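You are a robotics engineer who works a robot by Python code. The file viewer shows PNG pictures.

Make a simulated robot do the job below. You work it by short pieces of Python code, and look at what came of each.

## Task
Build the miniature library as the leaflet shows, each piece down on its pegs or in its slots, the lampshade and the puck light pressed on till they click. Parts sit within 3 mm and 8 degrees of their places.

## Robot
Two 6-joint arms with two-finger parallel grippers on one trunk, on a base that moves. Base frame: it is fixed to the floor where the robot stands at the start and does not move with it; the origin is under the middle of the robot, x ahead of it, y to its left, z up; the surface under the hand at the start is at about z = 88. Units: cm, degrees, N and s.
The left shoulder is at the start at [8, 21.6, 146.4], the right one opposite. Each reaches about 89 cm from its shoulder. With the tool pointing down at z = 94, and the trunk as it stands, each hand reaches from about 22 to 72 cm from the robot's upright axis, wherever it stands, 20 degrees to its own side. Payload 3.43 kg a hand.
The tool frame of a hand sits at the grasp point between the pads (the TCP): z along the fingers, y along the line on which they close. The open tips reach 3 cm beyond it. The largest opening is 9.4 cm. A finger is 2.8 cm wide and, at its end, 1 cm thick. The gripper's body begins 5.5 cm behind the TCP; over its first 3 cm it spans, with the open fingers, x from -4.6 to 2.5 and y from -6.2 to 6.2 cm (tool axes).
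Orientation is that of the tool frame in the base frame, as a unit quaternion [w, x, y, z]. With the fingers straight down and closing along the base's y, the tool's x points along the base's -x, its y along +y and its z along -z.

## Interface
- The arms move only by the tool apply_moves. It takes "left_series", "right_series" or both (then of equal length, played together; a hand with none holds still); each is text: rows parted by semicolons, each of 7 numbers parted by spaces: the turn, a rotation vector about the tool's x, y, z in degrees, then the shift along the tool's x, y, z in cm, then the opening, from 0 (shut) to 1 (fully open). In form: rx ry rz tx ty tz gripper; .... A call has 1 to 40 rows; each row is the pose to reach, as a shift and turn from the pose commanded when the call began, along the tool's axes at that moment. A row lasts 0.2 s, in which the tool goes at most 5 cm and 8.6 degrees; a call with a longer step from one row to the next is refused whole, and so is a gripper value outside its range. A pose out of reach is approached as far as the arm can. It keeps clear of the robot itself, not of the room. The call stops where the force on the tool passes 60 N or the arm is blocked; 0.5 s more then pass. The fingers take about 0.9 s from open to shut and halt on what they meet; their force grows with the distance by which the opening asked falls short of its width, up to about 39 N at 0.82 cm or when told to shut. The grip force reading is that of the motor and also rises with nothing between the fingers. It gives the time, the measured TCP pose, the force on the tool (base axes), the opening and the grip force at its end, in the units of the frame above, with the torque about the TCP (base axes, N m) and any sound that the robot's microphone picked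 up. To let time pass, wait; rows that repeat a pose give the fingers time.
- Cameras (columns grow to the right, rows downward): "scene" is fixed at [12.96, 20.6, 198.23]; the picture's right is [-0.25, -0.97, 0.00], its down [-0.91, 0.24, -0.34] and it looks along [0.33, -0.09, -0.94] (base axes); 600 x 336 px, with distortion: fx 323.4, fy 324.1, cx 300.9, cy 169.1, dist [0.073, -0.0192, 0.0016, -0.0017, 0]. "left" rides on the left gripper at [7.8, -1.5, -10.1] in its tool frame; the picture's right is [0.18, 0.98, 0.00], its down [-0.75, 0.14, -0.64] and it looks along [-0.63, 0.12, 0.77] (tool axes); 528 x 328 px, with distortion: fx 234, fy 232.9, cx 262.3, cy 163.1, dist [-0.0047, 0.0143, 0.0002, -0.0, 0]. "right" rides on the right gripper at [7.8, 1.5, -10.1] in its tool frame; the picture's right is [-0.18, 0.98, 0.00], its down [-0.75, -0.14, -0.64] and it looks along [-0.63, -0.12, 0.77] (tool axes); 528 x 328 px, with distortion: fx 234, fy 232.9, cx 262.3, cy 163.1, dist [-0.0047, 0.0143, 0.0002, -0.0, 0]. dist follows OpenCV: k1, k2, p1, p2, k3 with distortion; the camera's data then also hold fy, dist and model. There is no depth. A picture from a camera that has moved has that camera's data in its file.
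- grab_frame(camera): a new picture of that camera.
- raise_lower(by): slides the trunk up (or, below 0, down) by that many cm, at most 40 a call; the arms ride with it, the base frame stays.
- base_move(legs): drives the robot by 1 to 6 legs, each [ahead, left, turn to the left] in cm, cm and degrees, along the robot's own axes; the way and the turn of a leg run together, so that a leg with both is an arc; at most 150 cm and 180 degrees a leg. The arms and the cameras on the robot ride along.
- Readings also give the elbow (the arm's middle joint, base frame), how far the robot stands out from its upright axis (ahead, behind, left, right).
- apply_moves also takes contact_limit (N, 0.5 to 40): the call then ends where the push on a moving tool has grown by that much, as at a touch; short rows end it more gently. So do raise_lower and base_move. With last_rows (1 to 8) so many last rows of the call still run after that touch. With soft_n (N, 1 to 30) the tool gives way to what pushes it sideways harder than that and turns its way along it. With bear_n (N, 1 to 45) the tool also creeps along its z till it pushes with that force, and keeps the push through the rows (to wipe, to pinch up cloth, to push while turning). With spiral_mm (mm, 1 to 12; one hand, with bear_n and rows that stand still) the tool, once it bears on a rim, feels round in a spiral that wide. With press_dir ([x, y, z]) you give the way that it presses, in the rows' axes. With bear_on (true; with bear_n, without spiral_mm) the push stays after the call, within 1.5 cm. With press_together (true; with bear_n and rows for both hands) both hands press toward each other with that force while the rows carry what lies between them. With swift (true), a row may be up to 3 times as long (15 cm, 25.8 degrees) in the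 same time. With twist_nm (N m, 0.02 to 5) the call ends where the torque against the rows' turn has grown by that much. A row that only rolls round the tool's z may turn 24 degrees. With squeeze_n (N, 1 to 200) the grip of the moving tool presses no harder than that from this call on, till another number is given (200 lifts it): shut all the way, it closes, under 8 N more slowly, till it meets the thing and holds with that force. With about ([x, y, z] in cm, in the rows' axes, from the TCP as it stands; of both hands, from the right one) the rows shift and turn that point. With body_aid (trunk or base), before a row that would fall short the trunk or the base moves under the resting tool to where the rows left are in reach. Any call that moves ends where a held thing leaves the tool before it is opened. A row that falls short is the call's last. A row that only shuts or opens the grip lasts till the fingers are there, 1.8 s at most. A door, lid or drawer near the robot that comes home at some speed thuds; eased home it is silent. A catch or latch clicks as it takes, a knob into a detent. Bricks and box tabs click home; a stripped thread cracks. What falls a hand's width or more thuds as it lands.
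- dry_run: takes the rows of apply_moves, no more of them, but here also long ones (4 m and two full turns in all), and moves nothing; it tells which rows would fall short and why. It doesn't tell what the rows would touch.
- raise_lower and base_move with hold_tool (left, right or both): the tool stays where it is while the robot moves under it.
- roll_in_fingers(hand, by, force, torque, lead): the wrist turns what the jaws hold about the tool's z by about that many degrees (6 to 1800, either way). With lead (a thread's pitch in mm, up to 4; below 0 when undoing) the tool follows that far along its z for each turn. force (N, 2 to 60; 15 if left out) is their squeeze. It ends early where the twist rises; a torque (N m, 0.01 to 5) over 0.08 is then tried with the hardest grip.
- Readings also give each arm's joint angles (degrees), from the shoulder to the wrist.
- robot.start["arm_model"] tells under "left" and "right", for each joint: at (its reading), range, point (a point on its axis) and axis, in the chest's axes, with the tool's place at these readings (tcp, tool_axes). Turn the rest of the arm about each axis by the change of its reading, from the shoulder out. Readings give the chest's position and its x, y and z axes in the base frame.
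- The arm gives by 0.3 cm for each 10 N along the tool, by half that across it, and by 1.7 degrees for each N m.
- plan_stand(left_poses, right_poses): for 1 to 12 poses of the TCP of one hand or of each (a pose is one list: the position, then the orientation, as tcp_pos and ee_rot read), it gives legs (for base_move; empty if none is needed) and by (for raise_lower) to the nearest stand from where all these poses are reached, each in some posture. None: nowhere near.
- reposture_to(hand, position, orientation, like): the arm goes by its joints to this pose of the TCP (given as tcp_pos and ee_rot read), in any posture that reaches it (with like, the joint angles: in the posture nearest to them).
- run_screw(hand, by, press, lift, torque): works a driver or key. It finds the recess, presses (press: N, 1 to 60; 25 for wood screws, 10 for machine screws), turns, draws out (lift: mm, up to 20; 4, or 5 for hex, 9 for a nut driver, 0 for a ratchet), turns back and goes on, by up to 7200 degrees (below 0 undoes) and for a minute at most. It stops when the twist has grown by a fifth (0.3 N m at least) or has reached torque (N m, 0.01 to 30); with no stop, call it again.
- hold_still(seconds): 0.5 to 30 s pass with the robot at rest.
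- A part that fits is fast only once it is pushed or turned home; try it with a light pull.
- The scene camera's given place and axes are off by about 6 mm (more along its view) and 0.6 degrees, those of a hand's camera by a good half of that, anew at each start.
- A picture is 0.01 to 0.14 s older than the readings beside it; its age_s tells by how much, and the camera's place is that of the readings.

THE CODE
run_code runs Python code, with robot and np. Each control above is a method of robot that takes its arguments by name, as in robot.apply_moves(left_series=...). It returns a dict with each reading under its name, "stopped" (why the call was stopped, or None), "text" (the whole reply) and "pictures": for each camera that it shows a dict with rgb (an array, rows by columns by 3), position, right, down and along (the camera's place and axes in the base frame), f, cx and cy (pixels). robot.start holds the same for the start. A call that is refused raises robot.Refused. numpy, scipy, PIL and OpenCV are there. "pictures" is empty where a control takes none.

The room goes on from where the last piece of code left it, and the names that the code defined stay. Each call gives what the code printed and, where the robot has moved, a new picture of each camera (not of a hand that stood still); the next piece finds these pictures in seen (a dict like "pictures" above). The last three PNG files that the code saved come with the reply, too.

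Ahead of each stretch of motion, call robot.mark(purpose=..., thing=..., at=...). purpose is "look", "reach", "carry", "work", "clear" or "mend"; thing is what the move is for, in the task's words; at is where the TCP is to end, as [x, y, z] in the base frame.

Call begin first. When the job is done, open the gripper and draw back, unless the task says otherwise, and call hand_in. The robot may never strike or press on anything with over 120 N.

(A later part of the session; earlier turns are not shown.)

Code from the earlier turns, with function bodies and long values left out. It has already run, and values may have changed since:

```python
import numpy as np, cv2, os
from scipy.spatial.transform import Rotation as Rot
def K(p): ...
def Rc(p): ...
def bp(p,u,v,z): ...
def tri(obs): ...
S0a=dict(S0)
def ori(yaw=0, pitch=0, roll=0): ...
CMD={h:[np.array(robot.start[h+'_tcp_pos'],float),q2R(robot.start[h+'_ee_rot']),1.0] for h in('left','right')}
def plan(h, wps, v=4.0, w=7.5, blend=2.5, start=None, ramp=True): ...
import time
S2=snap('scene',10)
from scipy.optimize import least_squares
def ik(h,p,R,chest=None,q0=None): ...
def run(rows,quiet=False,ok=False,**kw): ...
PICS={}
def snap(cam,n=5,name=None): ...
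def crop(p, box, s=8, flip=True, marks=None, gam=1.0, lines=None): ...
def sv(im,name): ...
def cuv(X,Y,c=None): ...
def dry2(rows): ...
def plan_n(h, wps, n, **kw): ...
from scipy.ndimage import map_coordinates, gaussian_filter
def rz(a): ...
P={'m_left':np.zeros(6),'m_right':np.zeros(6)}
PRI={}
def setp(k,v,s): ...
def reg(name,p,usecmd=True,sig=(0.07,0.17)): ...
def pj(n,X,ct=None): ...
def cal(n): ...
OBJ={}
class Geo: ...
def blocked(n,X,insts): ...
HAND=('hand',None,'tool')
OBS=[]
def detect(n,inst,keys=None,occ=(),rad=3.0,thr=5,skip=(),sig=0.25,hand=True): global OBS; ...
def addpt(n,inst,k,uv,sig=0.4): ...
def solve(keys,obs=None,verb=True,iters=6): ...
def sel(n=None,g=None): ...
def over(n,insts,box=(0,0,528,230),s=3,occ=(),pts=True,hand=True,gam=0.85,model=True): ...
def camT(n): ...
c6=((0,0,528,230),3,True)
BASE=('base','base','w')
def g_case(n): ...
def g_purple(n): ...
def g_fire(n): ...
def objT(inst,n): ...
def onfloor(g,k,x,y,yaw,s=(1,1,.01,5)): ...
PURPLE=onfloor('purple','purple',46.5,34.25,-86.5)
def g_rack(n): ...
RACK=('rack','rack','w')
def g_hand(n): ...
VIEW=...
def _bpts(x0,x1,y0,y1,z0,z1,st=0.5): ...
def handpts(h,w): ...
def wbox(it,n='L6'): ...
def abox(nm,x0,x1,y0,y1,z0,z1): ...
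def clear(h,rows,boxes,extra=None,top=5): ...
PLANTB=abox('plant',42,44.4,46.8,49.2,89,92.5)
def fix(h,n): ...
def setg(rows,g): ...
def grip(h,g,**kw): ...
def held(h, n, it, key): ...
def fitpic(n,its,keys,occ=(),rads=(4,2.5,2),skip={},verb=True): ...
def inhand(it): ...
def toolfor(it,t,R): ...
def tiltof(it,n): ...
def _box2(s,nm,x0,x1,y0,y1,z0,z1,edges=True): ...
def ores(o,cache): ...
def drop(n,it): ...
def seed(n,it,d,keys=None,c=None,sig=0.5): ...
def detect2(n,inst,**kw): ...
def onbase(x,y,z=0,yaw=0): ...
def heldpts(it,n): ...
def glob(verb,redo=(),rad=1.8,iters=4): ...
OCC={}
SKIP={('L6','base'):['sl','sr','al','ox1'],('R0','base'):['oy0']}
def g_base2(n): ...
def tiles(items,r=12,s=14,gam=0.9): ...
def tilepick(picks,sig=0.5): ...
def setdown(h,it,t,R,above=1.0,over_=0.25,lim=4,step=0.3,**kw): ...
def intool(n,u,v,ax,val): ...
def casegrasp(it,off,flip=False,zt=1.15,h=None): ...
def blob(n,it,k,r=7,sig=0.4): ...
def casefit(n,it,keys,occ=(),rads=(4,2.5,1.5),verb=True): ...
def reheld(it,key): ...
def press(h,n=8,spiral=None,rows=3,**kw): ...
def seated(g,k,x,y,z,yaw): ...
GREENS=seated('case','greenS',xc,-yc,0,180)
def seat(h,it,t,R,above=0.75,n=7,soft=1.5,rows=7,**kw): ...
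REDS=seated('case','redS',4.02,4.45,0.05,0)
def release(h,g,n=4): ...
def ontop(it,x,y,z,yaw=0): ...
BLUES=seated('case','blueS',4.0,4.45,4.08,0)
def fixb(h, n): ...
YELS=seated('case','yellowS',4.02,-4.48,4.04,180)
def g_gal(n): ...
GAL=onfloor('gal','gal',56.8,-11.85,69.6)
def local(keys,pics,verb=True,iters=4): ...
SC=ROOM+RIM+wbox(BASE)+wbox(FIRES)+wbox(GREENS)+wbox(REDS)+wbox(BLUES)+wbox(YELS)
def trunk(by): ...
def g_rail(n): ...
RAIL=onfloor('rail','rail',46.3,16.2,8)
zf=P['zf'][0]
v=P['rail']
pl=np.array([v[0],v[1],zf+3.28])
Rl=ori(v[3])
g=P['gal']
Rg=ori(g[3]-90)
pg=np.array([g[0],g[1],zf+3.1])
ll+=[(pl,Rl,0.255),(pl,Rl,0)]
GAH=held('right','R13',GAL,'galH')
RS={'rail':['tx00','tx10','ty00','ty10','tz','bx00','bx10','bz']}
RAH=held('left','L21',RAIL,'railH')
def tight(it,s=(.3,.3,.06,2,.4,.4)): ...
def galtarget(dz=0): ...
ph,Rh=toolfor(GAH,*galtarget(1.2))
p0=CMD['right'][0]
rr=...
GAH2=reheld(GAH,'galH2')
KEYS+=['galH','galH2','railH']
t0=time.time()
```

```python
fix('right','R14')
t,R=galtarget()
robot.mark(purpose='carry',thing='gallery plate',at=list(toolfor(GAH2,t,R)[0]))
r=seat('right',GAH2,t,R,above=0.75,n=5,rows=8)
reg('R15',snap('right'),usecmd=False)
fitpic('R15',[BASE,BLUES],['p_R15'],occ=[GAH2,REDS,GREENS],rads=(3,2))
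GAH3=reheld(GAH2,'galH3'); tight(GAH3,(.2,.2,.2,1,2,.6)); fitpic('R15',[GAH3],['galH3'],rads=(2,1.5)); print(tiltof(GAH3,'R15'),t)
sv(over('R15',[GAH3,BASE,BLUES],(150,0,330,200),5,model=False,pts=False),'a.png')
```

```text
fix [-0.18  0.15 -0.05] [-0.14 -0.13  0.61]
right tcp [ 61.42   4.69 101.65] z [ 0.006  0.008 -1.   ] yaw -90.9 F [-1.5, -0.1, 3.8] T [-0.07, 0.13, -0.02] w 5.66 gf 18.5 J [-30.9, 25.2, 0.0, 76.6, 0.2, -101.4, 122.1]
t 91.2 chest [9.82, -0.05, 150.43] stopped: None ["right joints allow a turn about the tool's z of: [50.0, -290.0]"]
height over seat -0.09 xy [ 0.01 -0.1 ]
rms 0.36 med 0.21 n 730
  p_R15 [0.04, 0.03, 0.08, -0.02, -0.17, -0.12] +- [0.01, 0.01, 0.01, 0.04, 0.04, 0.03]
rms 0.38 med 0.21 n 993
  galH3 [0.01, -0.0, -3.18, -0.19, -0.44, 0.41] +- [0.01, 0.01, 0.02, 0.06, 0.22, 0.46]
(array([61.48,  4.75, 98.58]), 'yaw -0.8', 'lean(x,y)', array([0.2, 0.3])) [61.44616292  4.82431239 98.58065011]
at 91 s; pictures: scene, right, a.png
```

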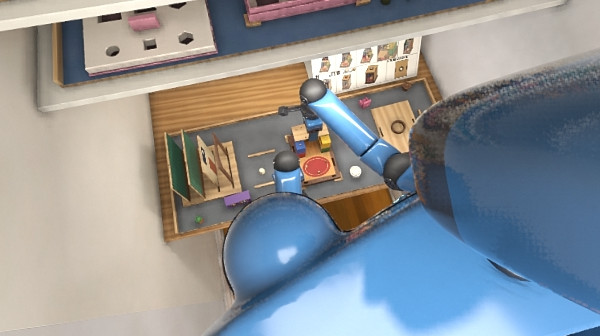

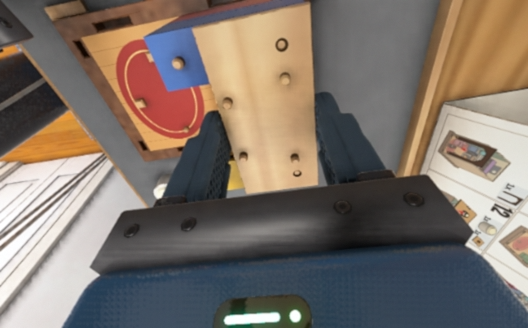

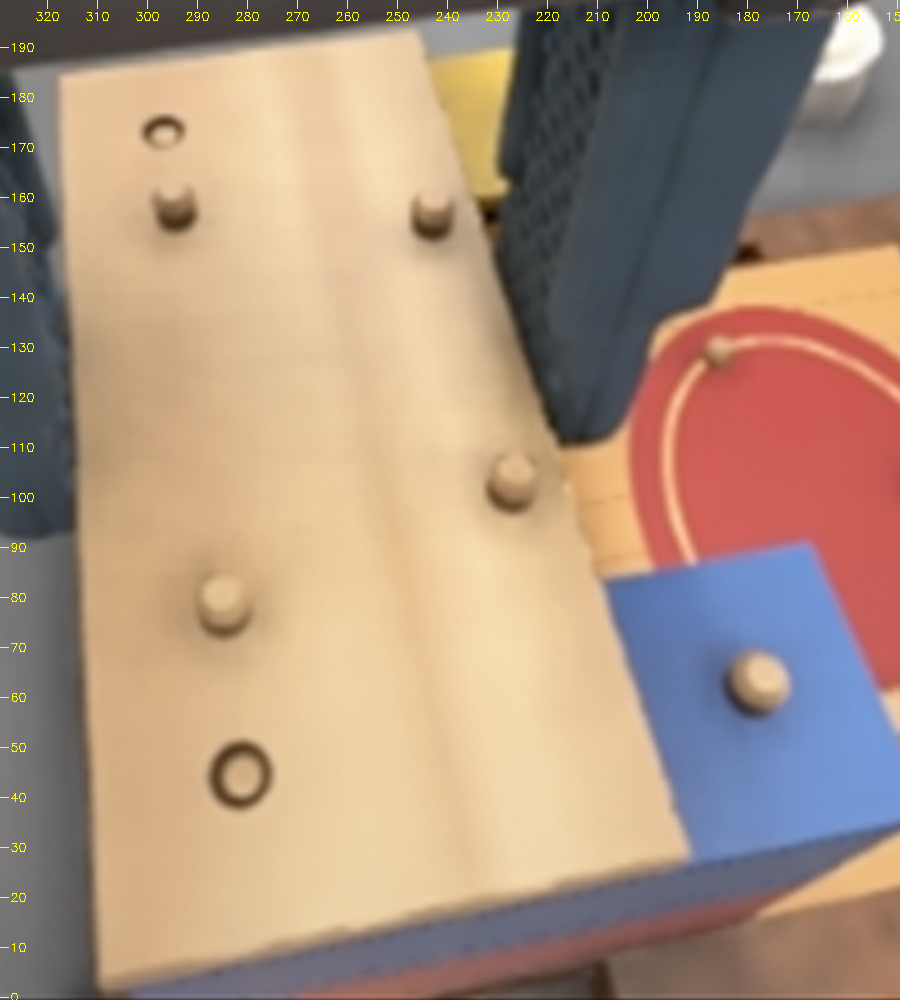

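```python
t,R=objT(GAH3,'R15'); tb,Rb=objT(BASE,None); loc=Rb.T@(t-tb)
GALS=seated('gal','galS',loc[0],loc[1],8.06,-0.12); print(loc)
q=cal('R11')
X,e=tri([(q,*cuv(1388,232,c6)),(S2 if False else S0a,436.5,140.2)]); print('globe',X.round(2),e,bp(q,*cuv(1388,232,c6),91.1).round(2),'cat',bp(q,*cuv(1470,385,c6),89.2).round(2))
fixb('right','R15'); fix('left','L21')
rel,st=release('right',0.76)
rr=rel+plan('right',[(st[0]+[0,-0.3,3.6],None,None),((56,-14,104),ori(-55),0.6),((48.3,-39,97),ori(0),0.5)],start=st,blend=2.5)
ph,Rh=toolfor(RAH,*ontop(GALS,P['gd'][8],0,P['gd'][2]+1.2,90)); p0=CMD['left'][0]
ll=[tuple(CMD['left'])]*5+plan('left',[(p0+[0.8,0,8],ori(20),None),(ph+[-5,4,1.6],ori(72),None),(ph+[-0.8,0.4,0.9],Rh,None),(ph,Rh,None)],blend=3,v=3.2,w=6)
SC+=wbox(GALS)
clear('right',rr[4:],SC); clear('left',ll[7:],SC,heldpts(RAH,'L21')); print(len(ll),len(rr),ph)
assert dry2({'left':ll,'right':rr})
robot.mark(purpose='carry',thing='railing',at=list(ph))
run({'left':ll,'right':rr})
reg('L22',snap('left'));reg('R16',snap('right'))
sv(over('L22',[RAH,GALS,BASE,GREENS,YELS,REDS,BLUES],(0,0,528,230),3,pts=False),'a.png'); sv(crop(PICS['R16'],(0,0,528,230),3,gam=0.7),'b.png')
```

```text
[ 5.51677094 -0.10037962  8.0622279 ]
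globe [ 49.75 -39.81  90.63] [array([-0.7, -1.7]), array([ 0. , -0.5])] [ 49.87 -39.35  91.1 ] cat [ 45.42 -38.05  89.2 ]
fix [0.03 0.06 0.11] [-0.08 -0.16 -0.15]
fix [0.23 0.02 0.03] [ 0.2  -0.4  -0.04]
[('tip-', 'galS', 0.89), ('tip+', 'galS', 0.93), ('tip-', 'yellowS', 1.85), ('tip+', 'yellowS', 2.05), ('tip-', 'blueS', 2.09)]
[('held', 'galS', 1.2), ('tip-', 'galS', 1.56), ('tip+', 'galS', 1.56), ('held', 'blueS', 1.84), ('held', 'yellowS', 1.85)]
22 20 [ 59.32769853   5.03250384 103.79754736]
left hand would fall short: row 17 (row 17: joint 5 at its end (1 is at the shoulder); short by 0.7 cm and 3.0 degrees; no clear posture reaches the last pose from here; it does with the base -7.1 cm ahead and -7.1 to the left; with body_aid the robot looks for a place from which the rows are in reach)
Traceback (most recent call last):
  File "code63", line 13, in <module>
    assert dry2({'left':ll,'right':rr})
           ~~~~^^^^^^^^^^^^^^^^^^^^^^^^
AssertionError
at 91 s; pictures: scene
```

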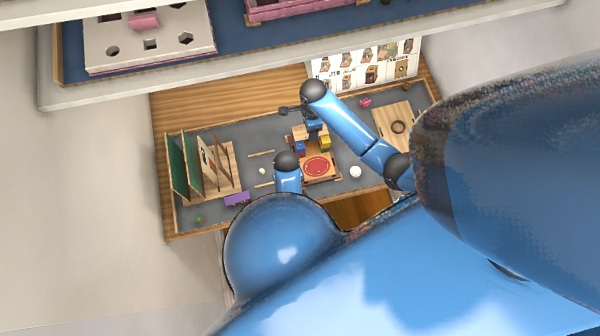

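```python
def lean(R,deg,hd=0): return Rot.from_rotvec(np.radians(deg)*np.array([np.sin(np.radians(hd)),-np.cos(np.radians(hd)),0]))*R
for p_,R_ in[(ph,Rh),(ph+[0,0,1],Rh),((62.7,4.9,105.6),ori(0)),((57,0.4,104),ori(0))]: print(ik('left',np.array(p_),R_))
ll=[tuple(CMD['left'])]*5+plan('left',[(p0+[0.8,0,7.5],lean(ori(20),4),None),(ph+[-5,4,1.2],lean(ori(72),6,-20),None),(ph+[-0.8,0.4,0.6],lean(Rh,2,-20),None),(ph,Rh,None)],blend=3,v=3.2,w=6)
clear('left',ll[7:],SC,heldpts(RAH,'L21')); print(len(ll),len(rr),ph)
assert dry2({'left':ll,'right':rr})
robot.mark(purpose='carry',thing='railing',at=list(ph))
run({'left':ll,'right':rr})
reg('L22',snap('left'));reg('R16',snap('right'))
sv(over('L22',[RAH,GALS,BASE,GREENS,YELS,REDS,BLUES],(0,0,528,230),3,pts=False),'a.png'); sv(crop(PICS['R16'],(0,0,528,230),3,gam=0.7),'b.png')
```

```text
(array([ -22.,   16.,    0.,   94.,    0., -111.,  111.]), 0.0, array([ 31.,  16., 117.]))
(array([ -22.,   17.,    0.,   95.,    0., -112.,  111.]), 0.0, array([ 31.,  16., 117.]))
(array([ -20.,   22.,    0.,   89.,    0., -111.,   20.]), 0.0, array([ 34.,  16., 118.]))
(array([ -28.,   16.,    0.,   95.,    0., -111.,   28.]), 0.0, array([ 30.,  15., 117.]))
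[('held', 'galS', 1.2), ('tip-', 'galS', 1.56), ('tip+', 'galS', 1.56), ('held', 'blueS', 1.84), ('held', 'yellowS', 1.85)]
22 20 [ 59.32769853   5.03250384 103.79754736]
left tcp [ 59.29   5.08 103.91] z [-0.    -0.006 -1.   ] yaw 89.5 F [-0.3, -0.3, 0.5] T [0.04, 0.02, -0.01] w 1.19 gf 19.9 J [-21.8, 16.0, 0.0, 94.9, 0.3, -110.8, 111.2]
right tcp [ 48.15 -38.88  96.81] z [-0.006  0.008 -1.   ] yaw -0.0 F [0.3, 0.2, 0.8] T [-0.02, 0.02, 0.03] w 4.76 gf 0.1 J [30.2, -0.9, 0.0, 103.3, 0.2, -102.8, -30.0]
t 97.2 chest [10.01, 0.15, 150.44] stopped: None ["left joints allow a turn about the tool's z of: [280.0, -60.0]", "right joints allow a turn about the tool's z of: [200.0, -140.0]"]
at 97 s; pictures: scene, right, left, a.png, b.png
```

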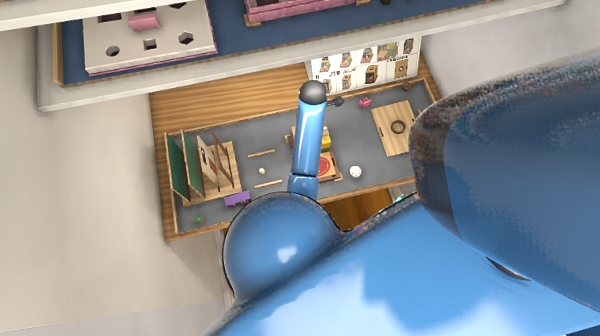

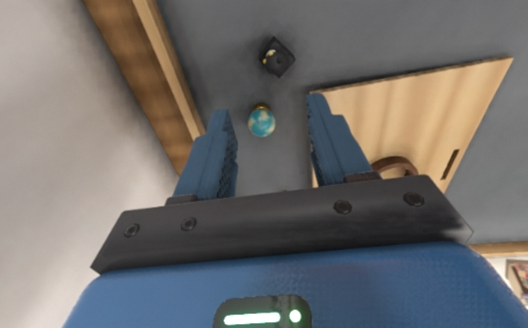

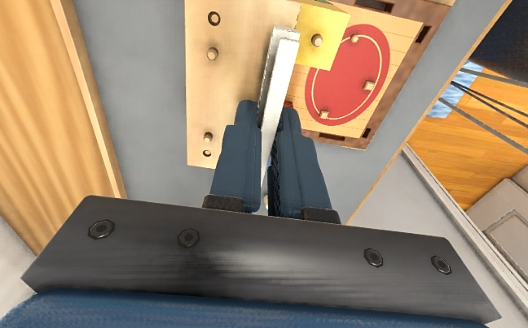

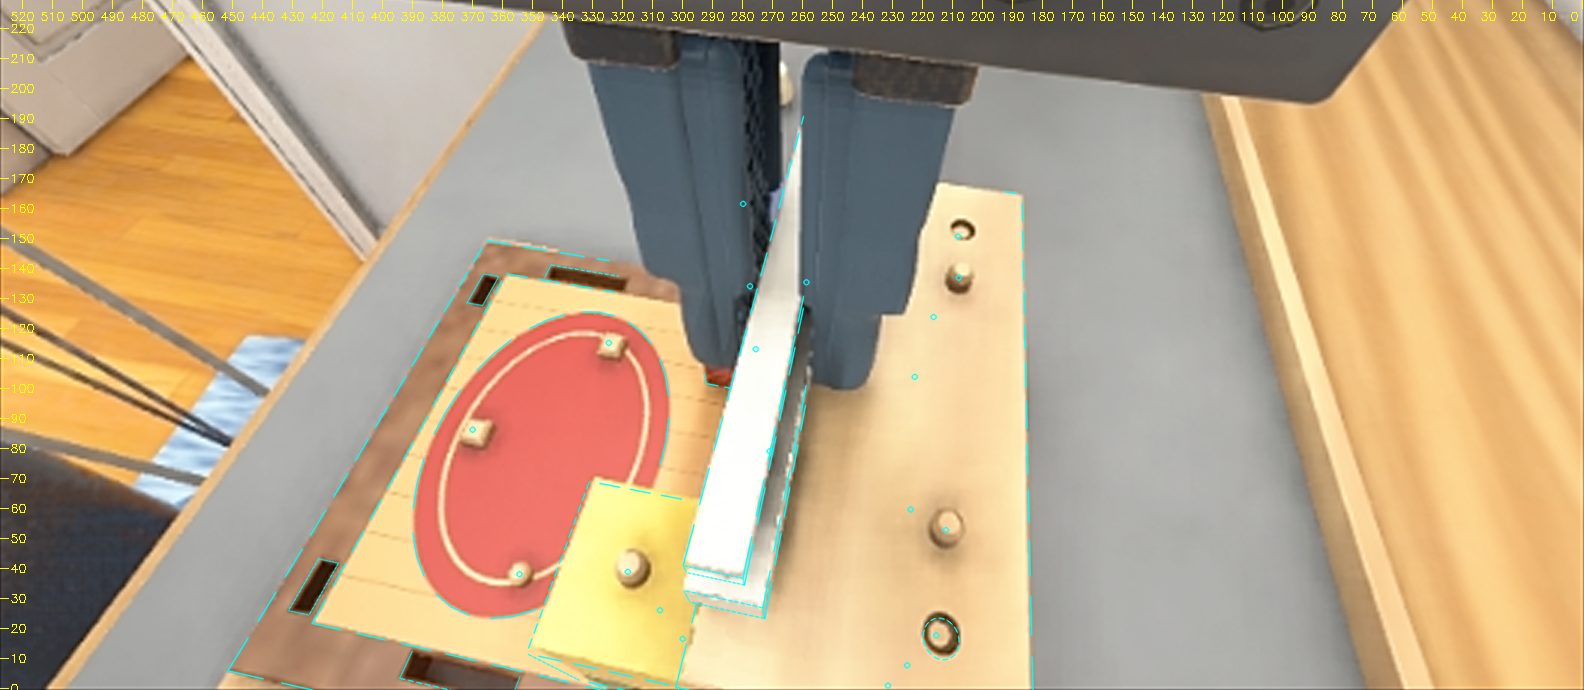

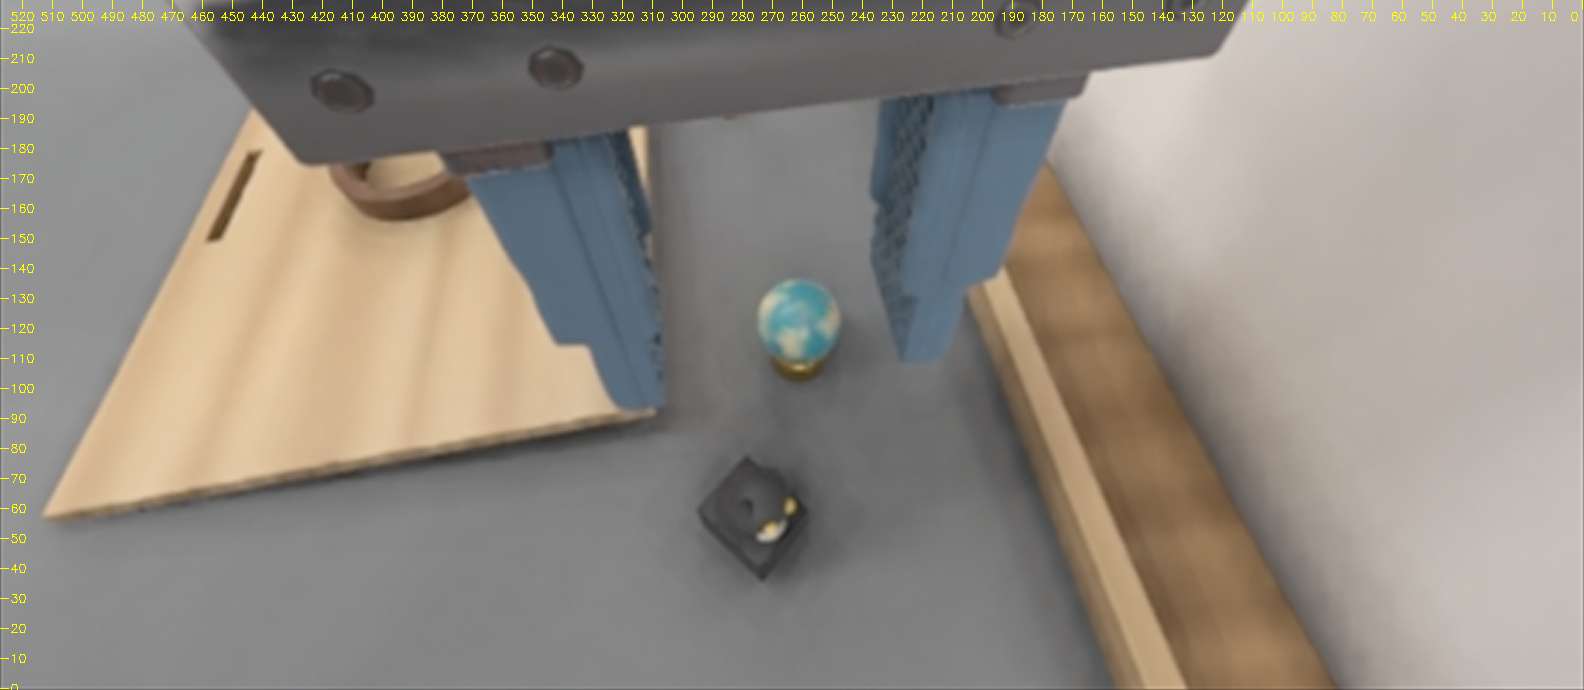

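```python
fitpic('L22',[BASE,YELS],['p_L22'],occ=[RAH,GALS,REDS,GREENS,BLUES],rads=(3,2),verb=False)
for k,v in {'p-':(946,527),'p+':(959,277)}.items(): addpt('L22',GALS,k,cuv(*v,c6),0.4)
addpt('L22',YELS,'p+',cuv(632,568,c6),0.4)
for k,v in dict(cat=(473,430),chair=(609,343),table=(519,574)).items(): addpt('L22',BASE,k,cuv(*v,c6),0.5)
fitpic('L22',[GALS,YELS],['p_L22','galS','yellowS'],occ=[RAH,REDS,GREENS,BLUES],rads=(2.5,1.5))
RAH2=reheld(RAH,'railH2'); tight(RAH2,(.15,.15,.04,1,.3,.15)); fitpic('L22',[RAH2],['railH2'],rads=(1.5,1.2),skip=RS)
t,R=ontop(GALS,P['gd'][8],0,P['gd'][2],90); print(tiltof(RAH2,'L22'),t,np.degrees(np.arctan2(R[1,0],R[0,0])))
sv(over('L22',[RAH2,GALS,YELS],(170,0,370,200),6,occ=[BLUES],gam=1.4),'a.png')
```

```text
rms 0.27 med 0.17 n 743
  p_L22 [-0.01, -0.04, 0.01, 0.17, 0.09, 0.03] +- [0.03, 0.03, 0.03, 0.09, 0.11, 0.06]
  galS [5.55, -0.0, 7.83, -0.19] +- [0.02, 0.03, 0.05, 0.13]
  yellowS [4.03, -4.48, 3.98, 179.46] +- [0.03, 0.03, 0.05, 0.27]
rms 0.28 med 0.17 n 933
  railH2 [-0.22, -0.04, -3.35, -0.14, -0.72, -0.82] +- [0.01, 0.01, 0.04, 0.13, 0.21, 0.11]
(array([ 59.31,   4.82, 100.5 ]), 'yaw 89.4', 'lean(x,y)', array([-0.6, -0.4])) [59.35652962  4.88319731 99.00286079] 89.15028240629916
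at 97 s; pictures: a.png
```

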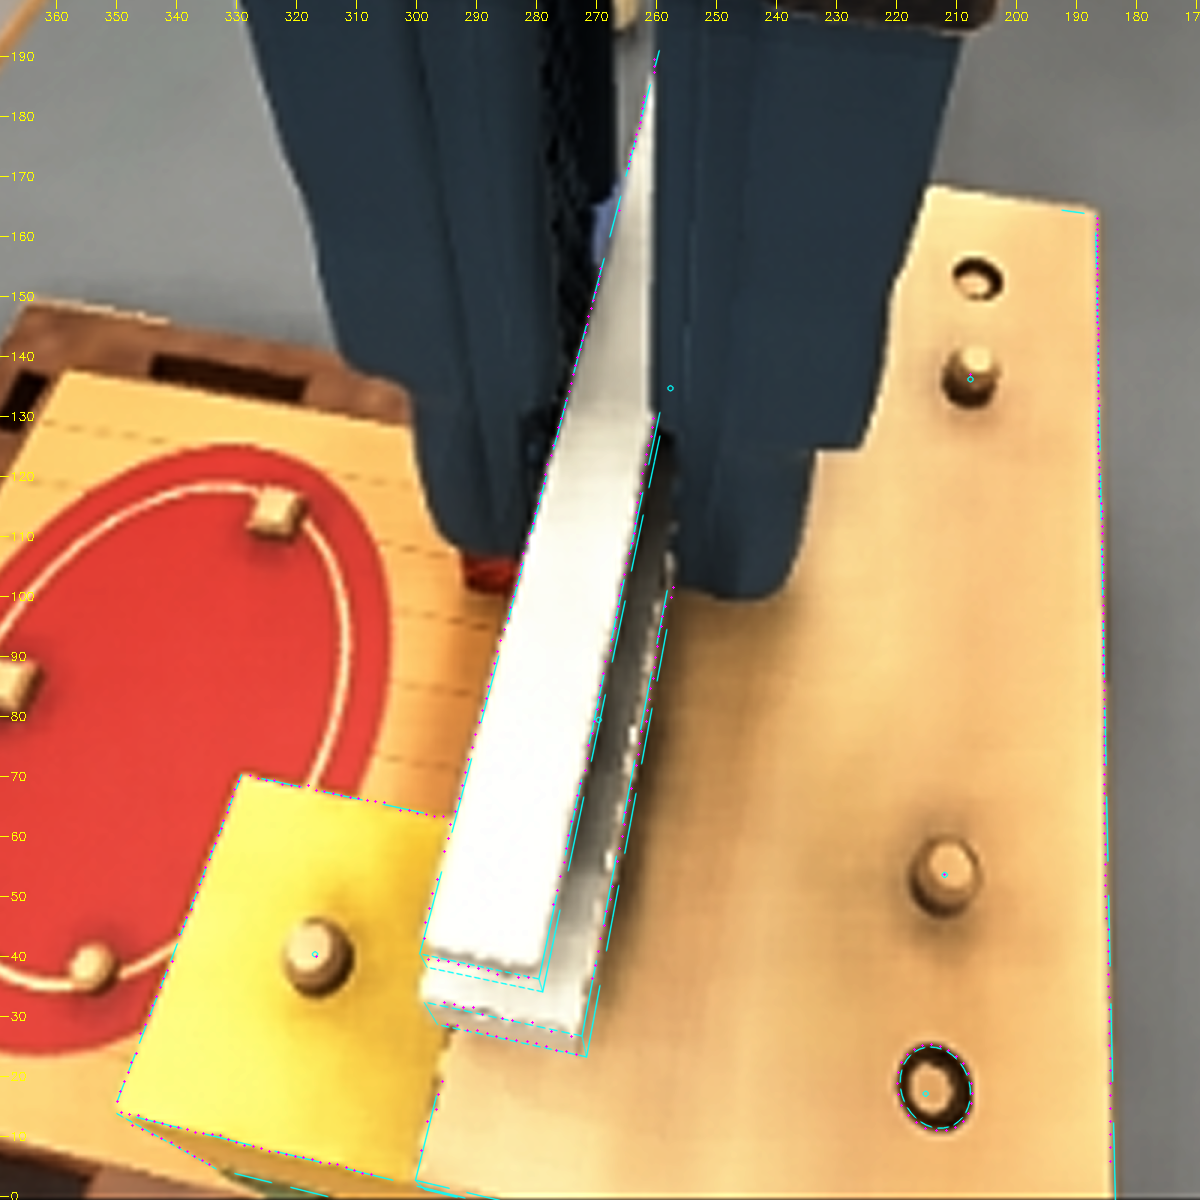

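```python
setp('galS',[5.52,-0.04,7.96,-0.1],[.06,.06,.03,.5]); setp('yellowS',[4.02,-4.49,4.02,180],[.06,.06,.03,.5])
fitpic('L22',[GALS,YELS],['p_L22','galS','yellowS'],occ=[RAH,REDS,GREENS,BLUES],rads=(1.5,))
P['railH2'][1]=-0.02;P['railH2'][4]=-0.2;P['railH2'][5]=-0.4
fix('left','L22')
t,R=ontop(GALS,P['gd'][8]+0.01,0,P['gd'][2],90); print(tiltof(RAH2,'L22'),t)
robot.mark(purpose='carry',thing='railing',at=list(toolfor(RAH2,t,R)[0]))
r=seat('left',RAH2,t,R,above=0.75,n=6,rows=8)
reg('L23',snap('left'),usecmd=False)
fitpic('L23',[BASE,YELS,GALS],['p_L23'],occ=[RAH2,REDS,GREENS,BLUES],rads=(3,2,1.5))
print(tiltof(RAH2,'L23'),t)
sv(over('L23',[RAH2,GALS,YELS],(170,0,370,200),5,occ=[BLUES],gam=1.4,pts=False),'a.png')
```

```text
rms 0.28 med 0.17 n 930
  p_L22 [-0.01, -0.03, 0.03, 0.14, 0.05, 0.04] +- [0.03, 0.02, 0.02, 0.08, 0.09, 0.06]
  galS [5.52, -0.02, 7.95, -0.13] +- [0.02, 0.02, 0.02, 0.12]
  yellowS [4.03, -4.47, 4.01, 179.6] +- [0.02, 0.02, 0.03, 0.24]
fix [-0.05  0.04  0.08] [-0.08 -0.02  0.14]
(array([ 59.29,   4.83, 100.52]), 'yaw 89.4', 'lean(x,y)', array([-0.1,  0.1])) [59.3413052   4.85905148 99.1234214 ]
left tcp [ 59.3    5.13 102.66] z [-0.007  0.001 -1.   ] yaw 89.5 F [-0.4, 1.4, 7.7] T [0.03, 0.01, 0.0] w 1.19 gf 19.2 J [-21.9, 15.9, 0.0, 92.5, 0.0, -108.7, 111.3]
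t 99.8 chest [9.96, -0.04, 150.43] stopped: None ["left joints allow a turn about the tool's z of: [280.0, -60.0]"]
height over seat 0.18 xy [-0.04  0.03]
rms 0.32 med 0.21 n 802
  p_L23 [0.03, -0.08, 0.01, 0.19, 0.06, -0.02] +- [0.01, 0.0, 0.01, 0.04, 0.04, 0.03]
(array([59.32,  4.81, 99.25]), 'yaw 89.4', 'lean(x,y)', array([ 0.1, -0.3])) [59.3413052   4.85905148 99.1234214 ]
at 100 s; pictures: scene, left, a.png
```

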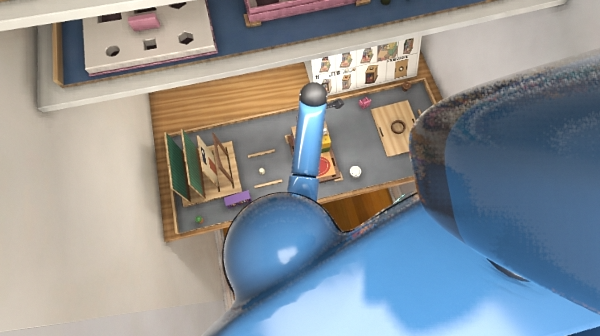

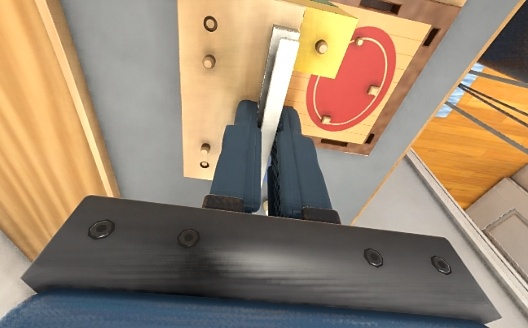

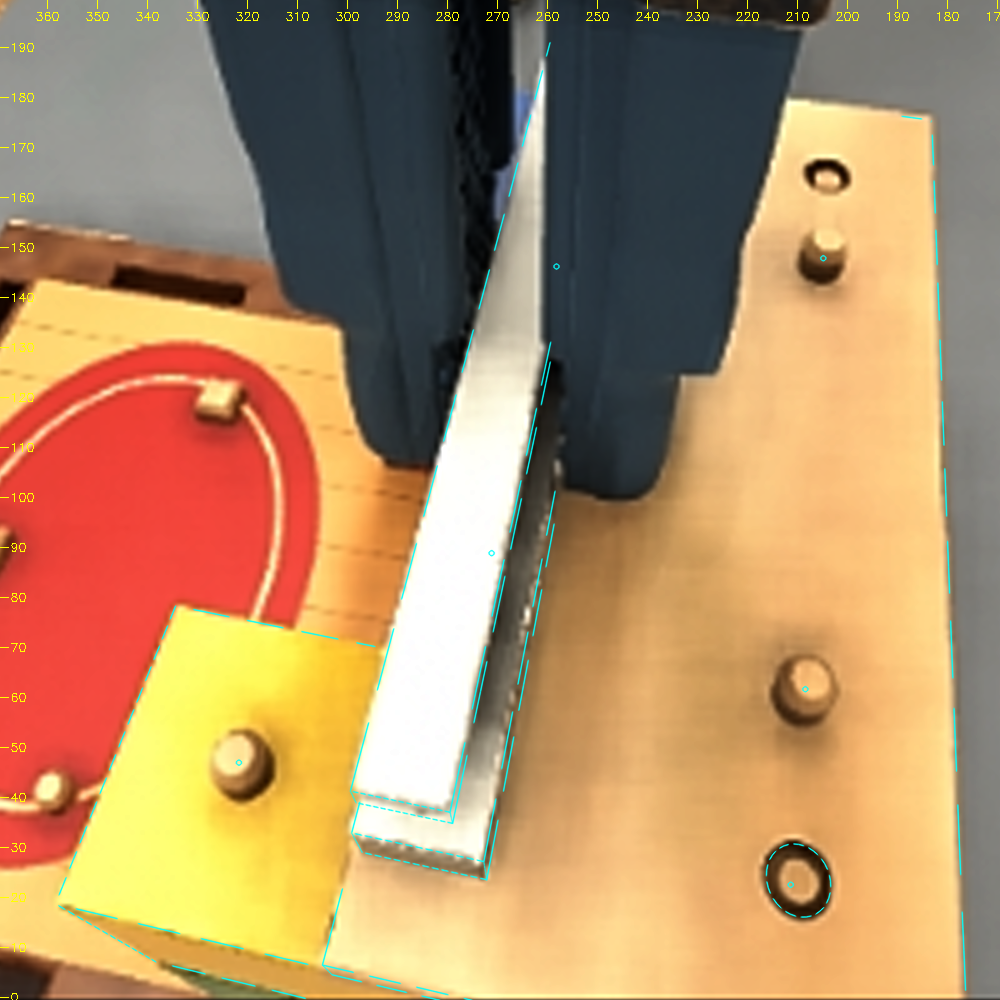

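```python
RAILS=('rail','railS',GALS); setp('railS',[P['gd'][8],0,P['gd'][2],90],[.1,.1,.15,1])
def rays(q,uv):
    nn=cv2.undistortPoints(np.array(uv,float)[:,None],K(q),np.array(q['dist'],float))[:,0]; d=np.c_[nn,np.ones(len(nn))]@Rc(q).T; return d/np.linalg.norm(d,axis=1)[:,None]
def sphere(n,X,r,rad=2.5,hand=True,it_=3):
    p=PICS[n]
    for i in range(it_):
        q=cal(n);o=q['position']; a=X-o; D=np.linalg.norm(a); a=a/D; e1=np.cross(a,[0,0,1.]);e1/=np.linalg.norm(e1);e2=np.cross(a,e1)
        th=np.linspace(0,2*np.pi,72,endpoint=False); al=np.arcsin(r/D)
        W=o+D*np.cos(al)*(np.cos(al)*a+np.sin(al)*(np.cos(th)[:,None]*e1+np.sin(th)[:,None]*e2)); uv=pj(n,W); ok=~blocked(n,W,[HAND]) if hand else np.ones(72,bool)
        Nn=uv-uv.mean(0);Nn/=np.linalg.norm(Nn,axis=1)[:,None]; rr=rad if i==0 else 1.5; ds=np.arange(-rr-.5,rr+.51,.25); S=uv[:,None]+ds[None,:,None]*Nn[:,None]
        I=np.stack([map_coordinates(c,[S[...,1],S[...,0]],order=1,mode='nearest') for c in p['g']],-1); G=np.linalg.norm(I[:,4:]-I[:,:-4],axis=-1); j=G.argmax(1); ok&=(G.max(1)>6)&(j>0)&(j<G.shape[1]-1)
        pts=(uv+ds[2:-2][j][:,None]*Nn)[ok]; d=rays(q,pts)
        s=least_squares(lambda x:(np.arccos(np.clip(d@((a+x[0]*e1+x[1]*e2)/np.linalg.norm(a+x[0]*e1+x[1]*e2)),-1,1))-x[2])*234,[0,0,al],loss='cauchy',f_scale=0.3)
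        a=a+s.x[0]*e1+s.x[1]*e2;a/=np.linalg.norm(a); al=s.x[2]; X=o+a*D; r=D*np.sin(al)
    return o,a,al,pts
def sph_tri(views,X,r,**kw):
    for _ in range(2):
        S=[sphere(n,np.array(X,float),r,**kw) for n in views]; A=np.zeros((3,3));b=np.zeros(3)
        for o,a,al,_ in S: M=np.eye(3)-np.outer(a,a);A+=M;b+=M@o
        X=np.linalg.solve(A,b); rs=[np.linalg.norm(X-o)*np.sin(al) for o,a,al,_ in S]; r=np.mean(rs)
    print(X.round(2),np.round(rs,3),[round(float(np.linalg.norm(np.cross(X-o,a))),2) for o,a,al,_ in S]); return X,r,S
X,e=tri([(cal('R11'),*cuv(1388,232,c6)),(cal('R16'),*cuv(799,320,c6))]); print(X,e)
XG,rG,S=sph_tri(['R11','R16'],X,1.1)
XP,rP,S2_=sph_tri(['L5','L6','L7'],[43.4,48,91.2],1.1,rad=4)
sv(np.hstack([crop(PICS['R16'],(240,95,285,145),12,gam=.7,marks=S[1][3]),crop(PICS['R11'],(45,125,95,175),12,gam=.7,marks=S[0][3]),crop(PICS['L7'],(325,20,395,105),7,marks=S2_[2][3])[np.r_[0:595,0:5]]]),'a.png')
sv(np.hstack([crop(PICS['R16'],(250,28,305,83),12,gam=.55),crop(PICS['R11'],(0,78,65,133),12,gam=.55)]),'b.png')
```

```text
[ 49.9295755  -39.79306266  90.79170895] [array([0.1, 0.4]), array([ 0.1, -0.5])]
[ 49.96 -39.8   90.76] [1.079 1.103] [0.03, 0.03]
[43.27 48.03 91.06] [0.99  1.045 1.034] [0.02, 0.02, 0.02]
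at 100 s; pictures: a.png, b.png
```

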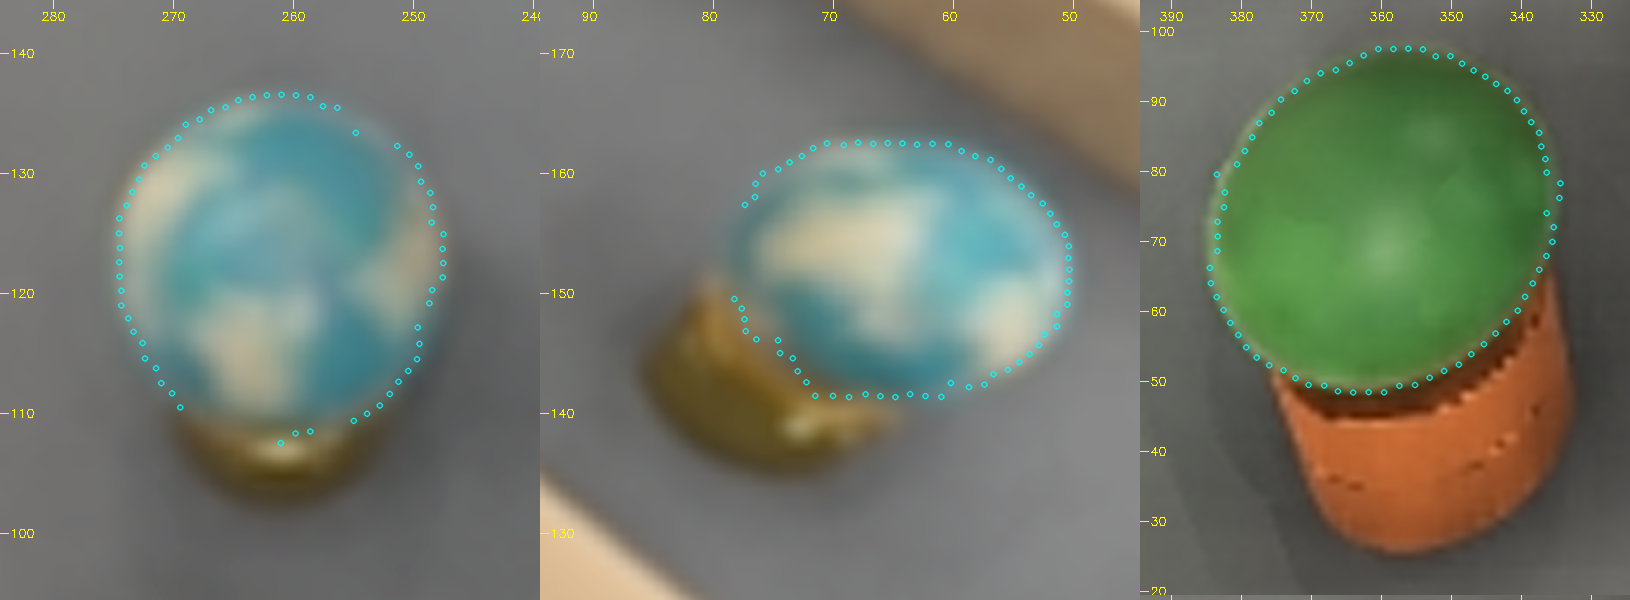

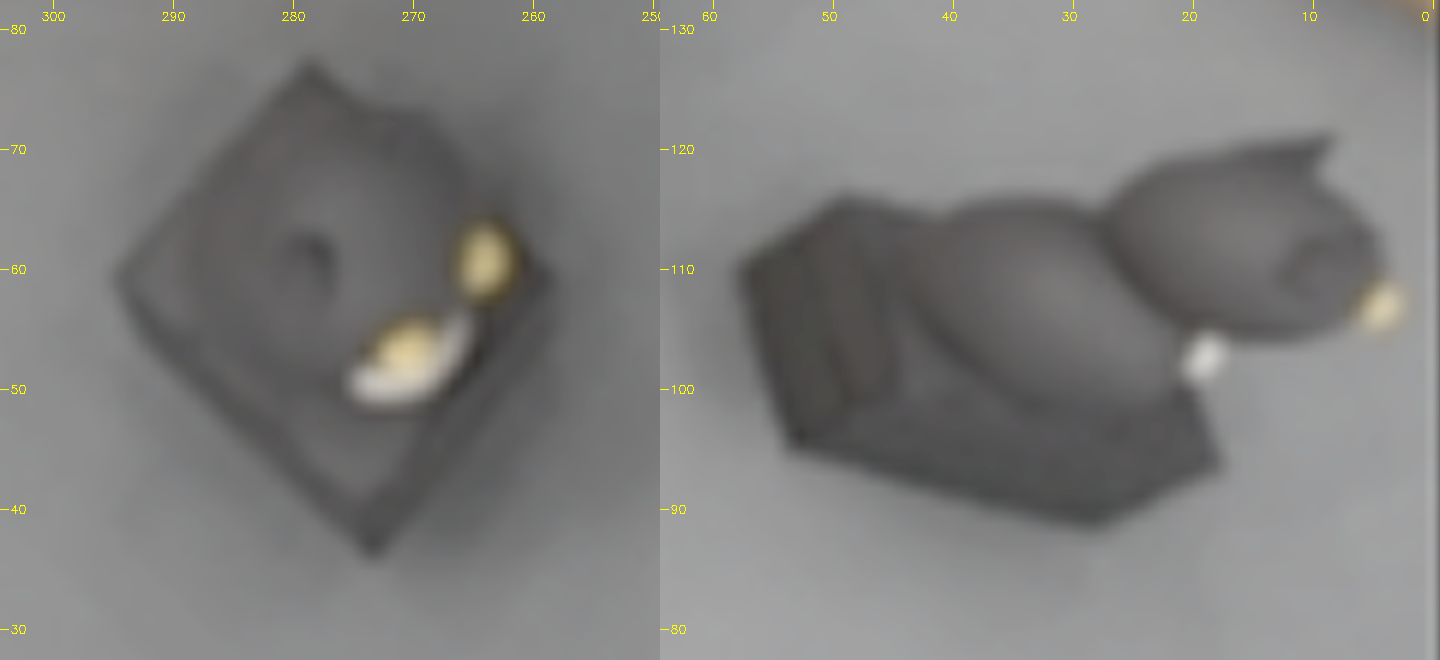

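```python
setp('gld',[0.9,0.8,2.0,1.1],[.15,.3,.01,.01]); setp('pld',[1.0,1.5,2.3,1.04],[.15,.3,.01,.01])
def mk_ball(key):
    def f(n):
        g=Geo(); r,h,zc,rs=P[key]; g.ell('bot',(0,0,0),r); g.ell('top',(0,0,h),r); g.Pt['c']=(0,0,zc)
        for a in(0.92,): g.box('b',-r*.68,r*.68,-r*.68,r*.68,0.02,h,False)
        g.box('s',-rs*.75,rs*.75,-rs*.75,rs*.75,zc-rs*.7,zc+rs*.7,False); return g
    return f
OBJ['globe']=mk_ball('gld');OBJ['plant']=mk_ball('pld')
GLOBE=onfloor('globe','globe',*XG[:2],0,s=(.03,.03,.01,.01)); PLANT=onfloor('plant','plant',*XP[:2],0,s=(.03,.03,.01,.01))
P['gld'][2]=XG[2]-zf;P['pld'][2]=XP[2]-zf
def front_arc(n,it,k,half=60,rad=2.5):
    # keep only the part of a circle that faces the camera
    detect(n,it,keys=[k],rad=rad)
    t,R=objT(it,n); v=R.T@(camT(n)[0]-t); a0=np.arctan2(v[1],v[0])
    for o in list(OBS):
        if o['n']==n and o['i'][:2]==it[:2] and o['k']==k:
            m=abs(np.angle(np.exp(1j*(2*np.pi*o['s']-a0))))<np.radians(half)
            if m.sum()<3: OBS.remove(o) if False else OBS.__setitem__(slice(None),[x for x in OBS if x is not o])
            else: o['uv']=o['uv'][m];o['s']=o['s'][m];o['nn']=o['nn'][m];o['sig']=0.25*np.sqrt(max(1,m.sum()/4))
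for _ in range(2):
    for n in('L5','L6','L7'): front_arc(n,PLANT,'bot')
    for n in('R11','R16'): front_arc(n,GLOBE,'bot')
    solve(['gld','pld','globe','plant'],sel(None,['globe','plant']),verb=_==1)
fixb('left','L23'); fix('right','R16')
pp,Rp=casegrasp(PURPLE,0,zt=1.2,h=P['pd'][2]); Rp=ori(P['purple'][3]+90)
rel,st=release('left',0.27)
ll=rel+plan('left',[(st[0]+[-0.2,0.2,3.4],lean(st[1],2,-20),None),((53,16,104),lean(ori(60),6,0),0.8),(pp+[-0.5,-1,5],Rp,1.0),(pp+[0,0,2.4],Rp,1.0)],start=st,blend=2.5)
pgl=np.array([P['globe'][0]-0.45,P['globe'][1],zf+3.3]); Rgl=ori(-0.7)
rr=setg(plan('right',[(pgl+[0,0,2.6],Rgl,None),(pgl,Rgl,None)],v=1.0),0.37); rr+=[(pgl,Rgl,0.37),(pgl,Rgl,0)]
SC+=wbox(RAILS)
clear('left',ll[4:],SC+wbox(RACK)+wbox(PURPLE)+PLANTB); print(len(ll),len(rr),pp)
clear('left',[(pp,Rp,1.0)],SC+wbox(RACK)+wbox(PURPLE)+PLANTB)
assert dry2({'left':ll,'right':rr})
robot.mark(purpose='reach',thing='purple bookcase and globe',at=list(pp))
run({'left':ll,'right':rr},squeeze_n=15)
reg('L24',snap('left'));reg('R17',snap('right'))
fitpic('L24',[PURPLE,RACK],['p_L24'],rads=(3,2),skip={'rack':['ox00','oy00','oy10','ox10','oz']})
sv(over('L24',[PURPLE,RACK],(0,0,528,230),3),'a.png'); sv(over('R17',[GLOBE],(200,40,340,180),6,pts=False,gam=.7),'b.png')
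```

```text
rms 0.18 med 0.10 n 75
  gld [0.83, 0.8, 2.0, 1.1] +- [0.02, 0.3, 0.01, 0.01]
  pld [0.92, 1.5, 2.3, 1.04] +- [0.02, 0.3, 0.01, 0.01]
  globe [49.96, -39.78, 88.8, 0.0] +- [0.02, 0.02, 0.01, 0.01]
  plant [43.25, 48.03, 88.8, 0.0] +- [0.02, 0.01, 0.01, 0.01]
fix [ 0.02 -0.1  -0.05] [ 0.17 -0.02 -0.01]
fix [-0.09  0.05 -0.15] [ 0.25  0.23 -0.01]
[('tip-', 'railS', 0.34), ('tip+', 'purple', 0.78), ('tip-', 'purple', 0.78), ('tip+', 'railS', 0.92), ('fing-', 'railS', 1.02)]
20 10 [46.51685259 34.23094255 93.91945531]
[('tip+', 'purple', 0.5), ('tip-', 'purple', 0.5), ('fing+', 'purple', 0.5), ('fing-', 'purple', 0.5), ('tip+', 'rack', 1.65)]
left tcp [46.58 34.25 96.29] z [ 0.    -0.002 -1.   ] yaw 3.2 F [-0.1, -0.3, -0.1] T [0.02, 0.0, -0.02] w 9.38 gf 0.1 J [23.8, -6.6, 0.0, 108.0, 0.2, -101.5, -20.8]
right tcp [ 49.62 -39.92  92.07] z [ 0.002 -0.    -1.   ] yaw -0.9 F [-0.4, 0.3, 0.0] T [0.01, -0.04, -0.03] w 2.04 gf 14.2 J [30.4, 1.3, 0.0, 92.1, -0.1, -93.2, -29.3]
t 105.1 chest [9.98, 0.04, 150.46] stopped: None ["left joints allow a turn about the tool's z of: [150.0, -190.0]", "right joints allow a turn about the tool's z of: [200.0, -140.0]"]
rms 0.67 med 0.22 n 449
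  p_L24 [0.08, 0.04, -0.13, -0.27, 0.23, -0.41] +- [0.01, 0.01, 0.01, 0.05, 0.1, 0.04]
at 105 s; pictures: scene, right, left, a.png, b.png
```

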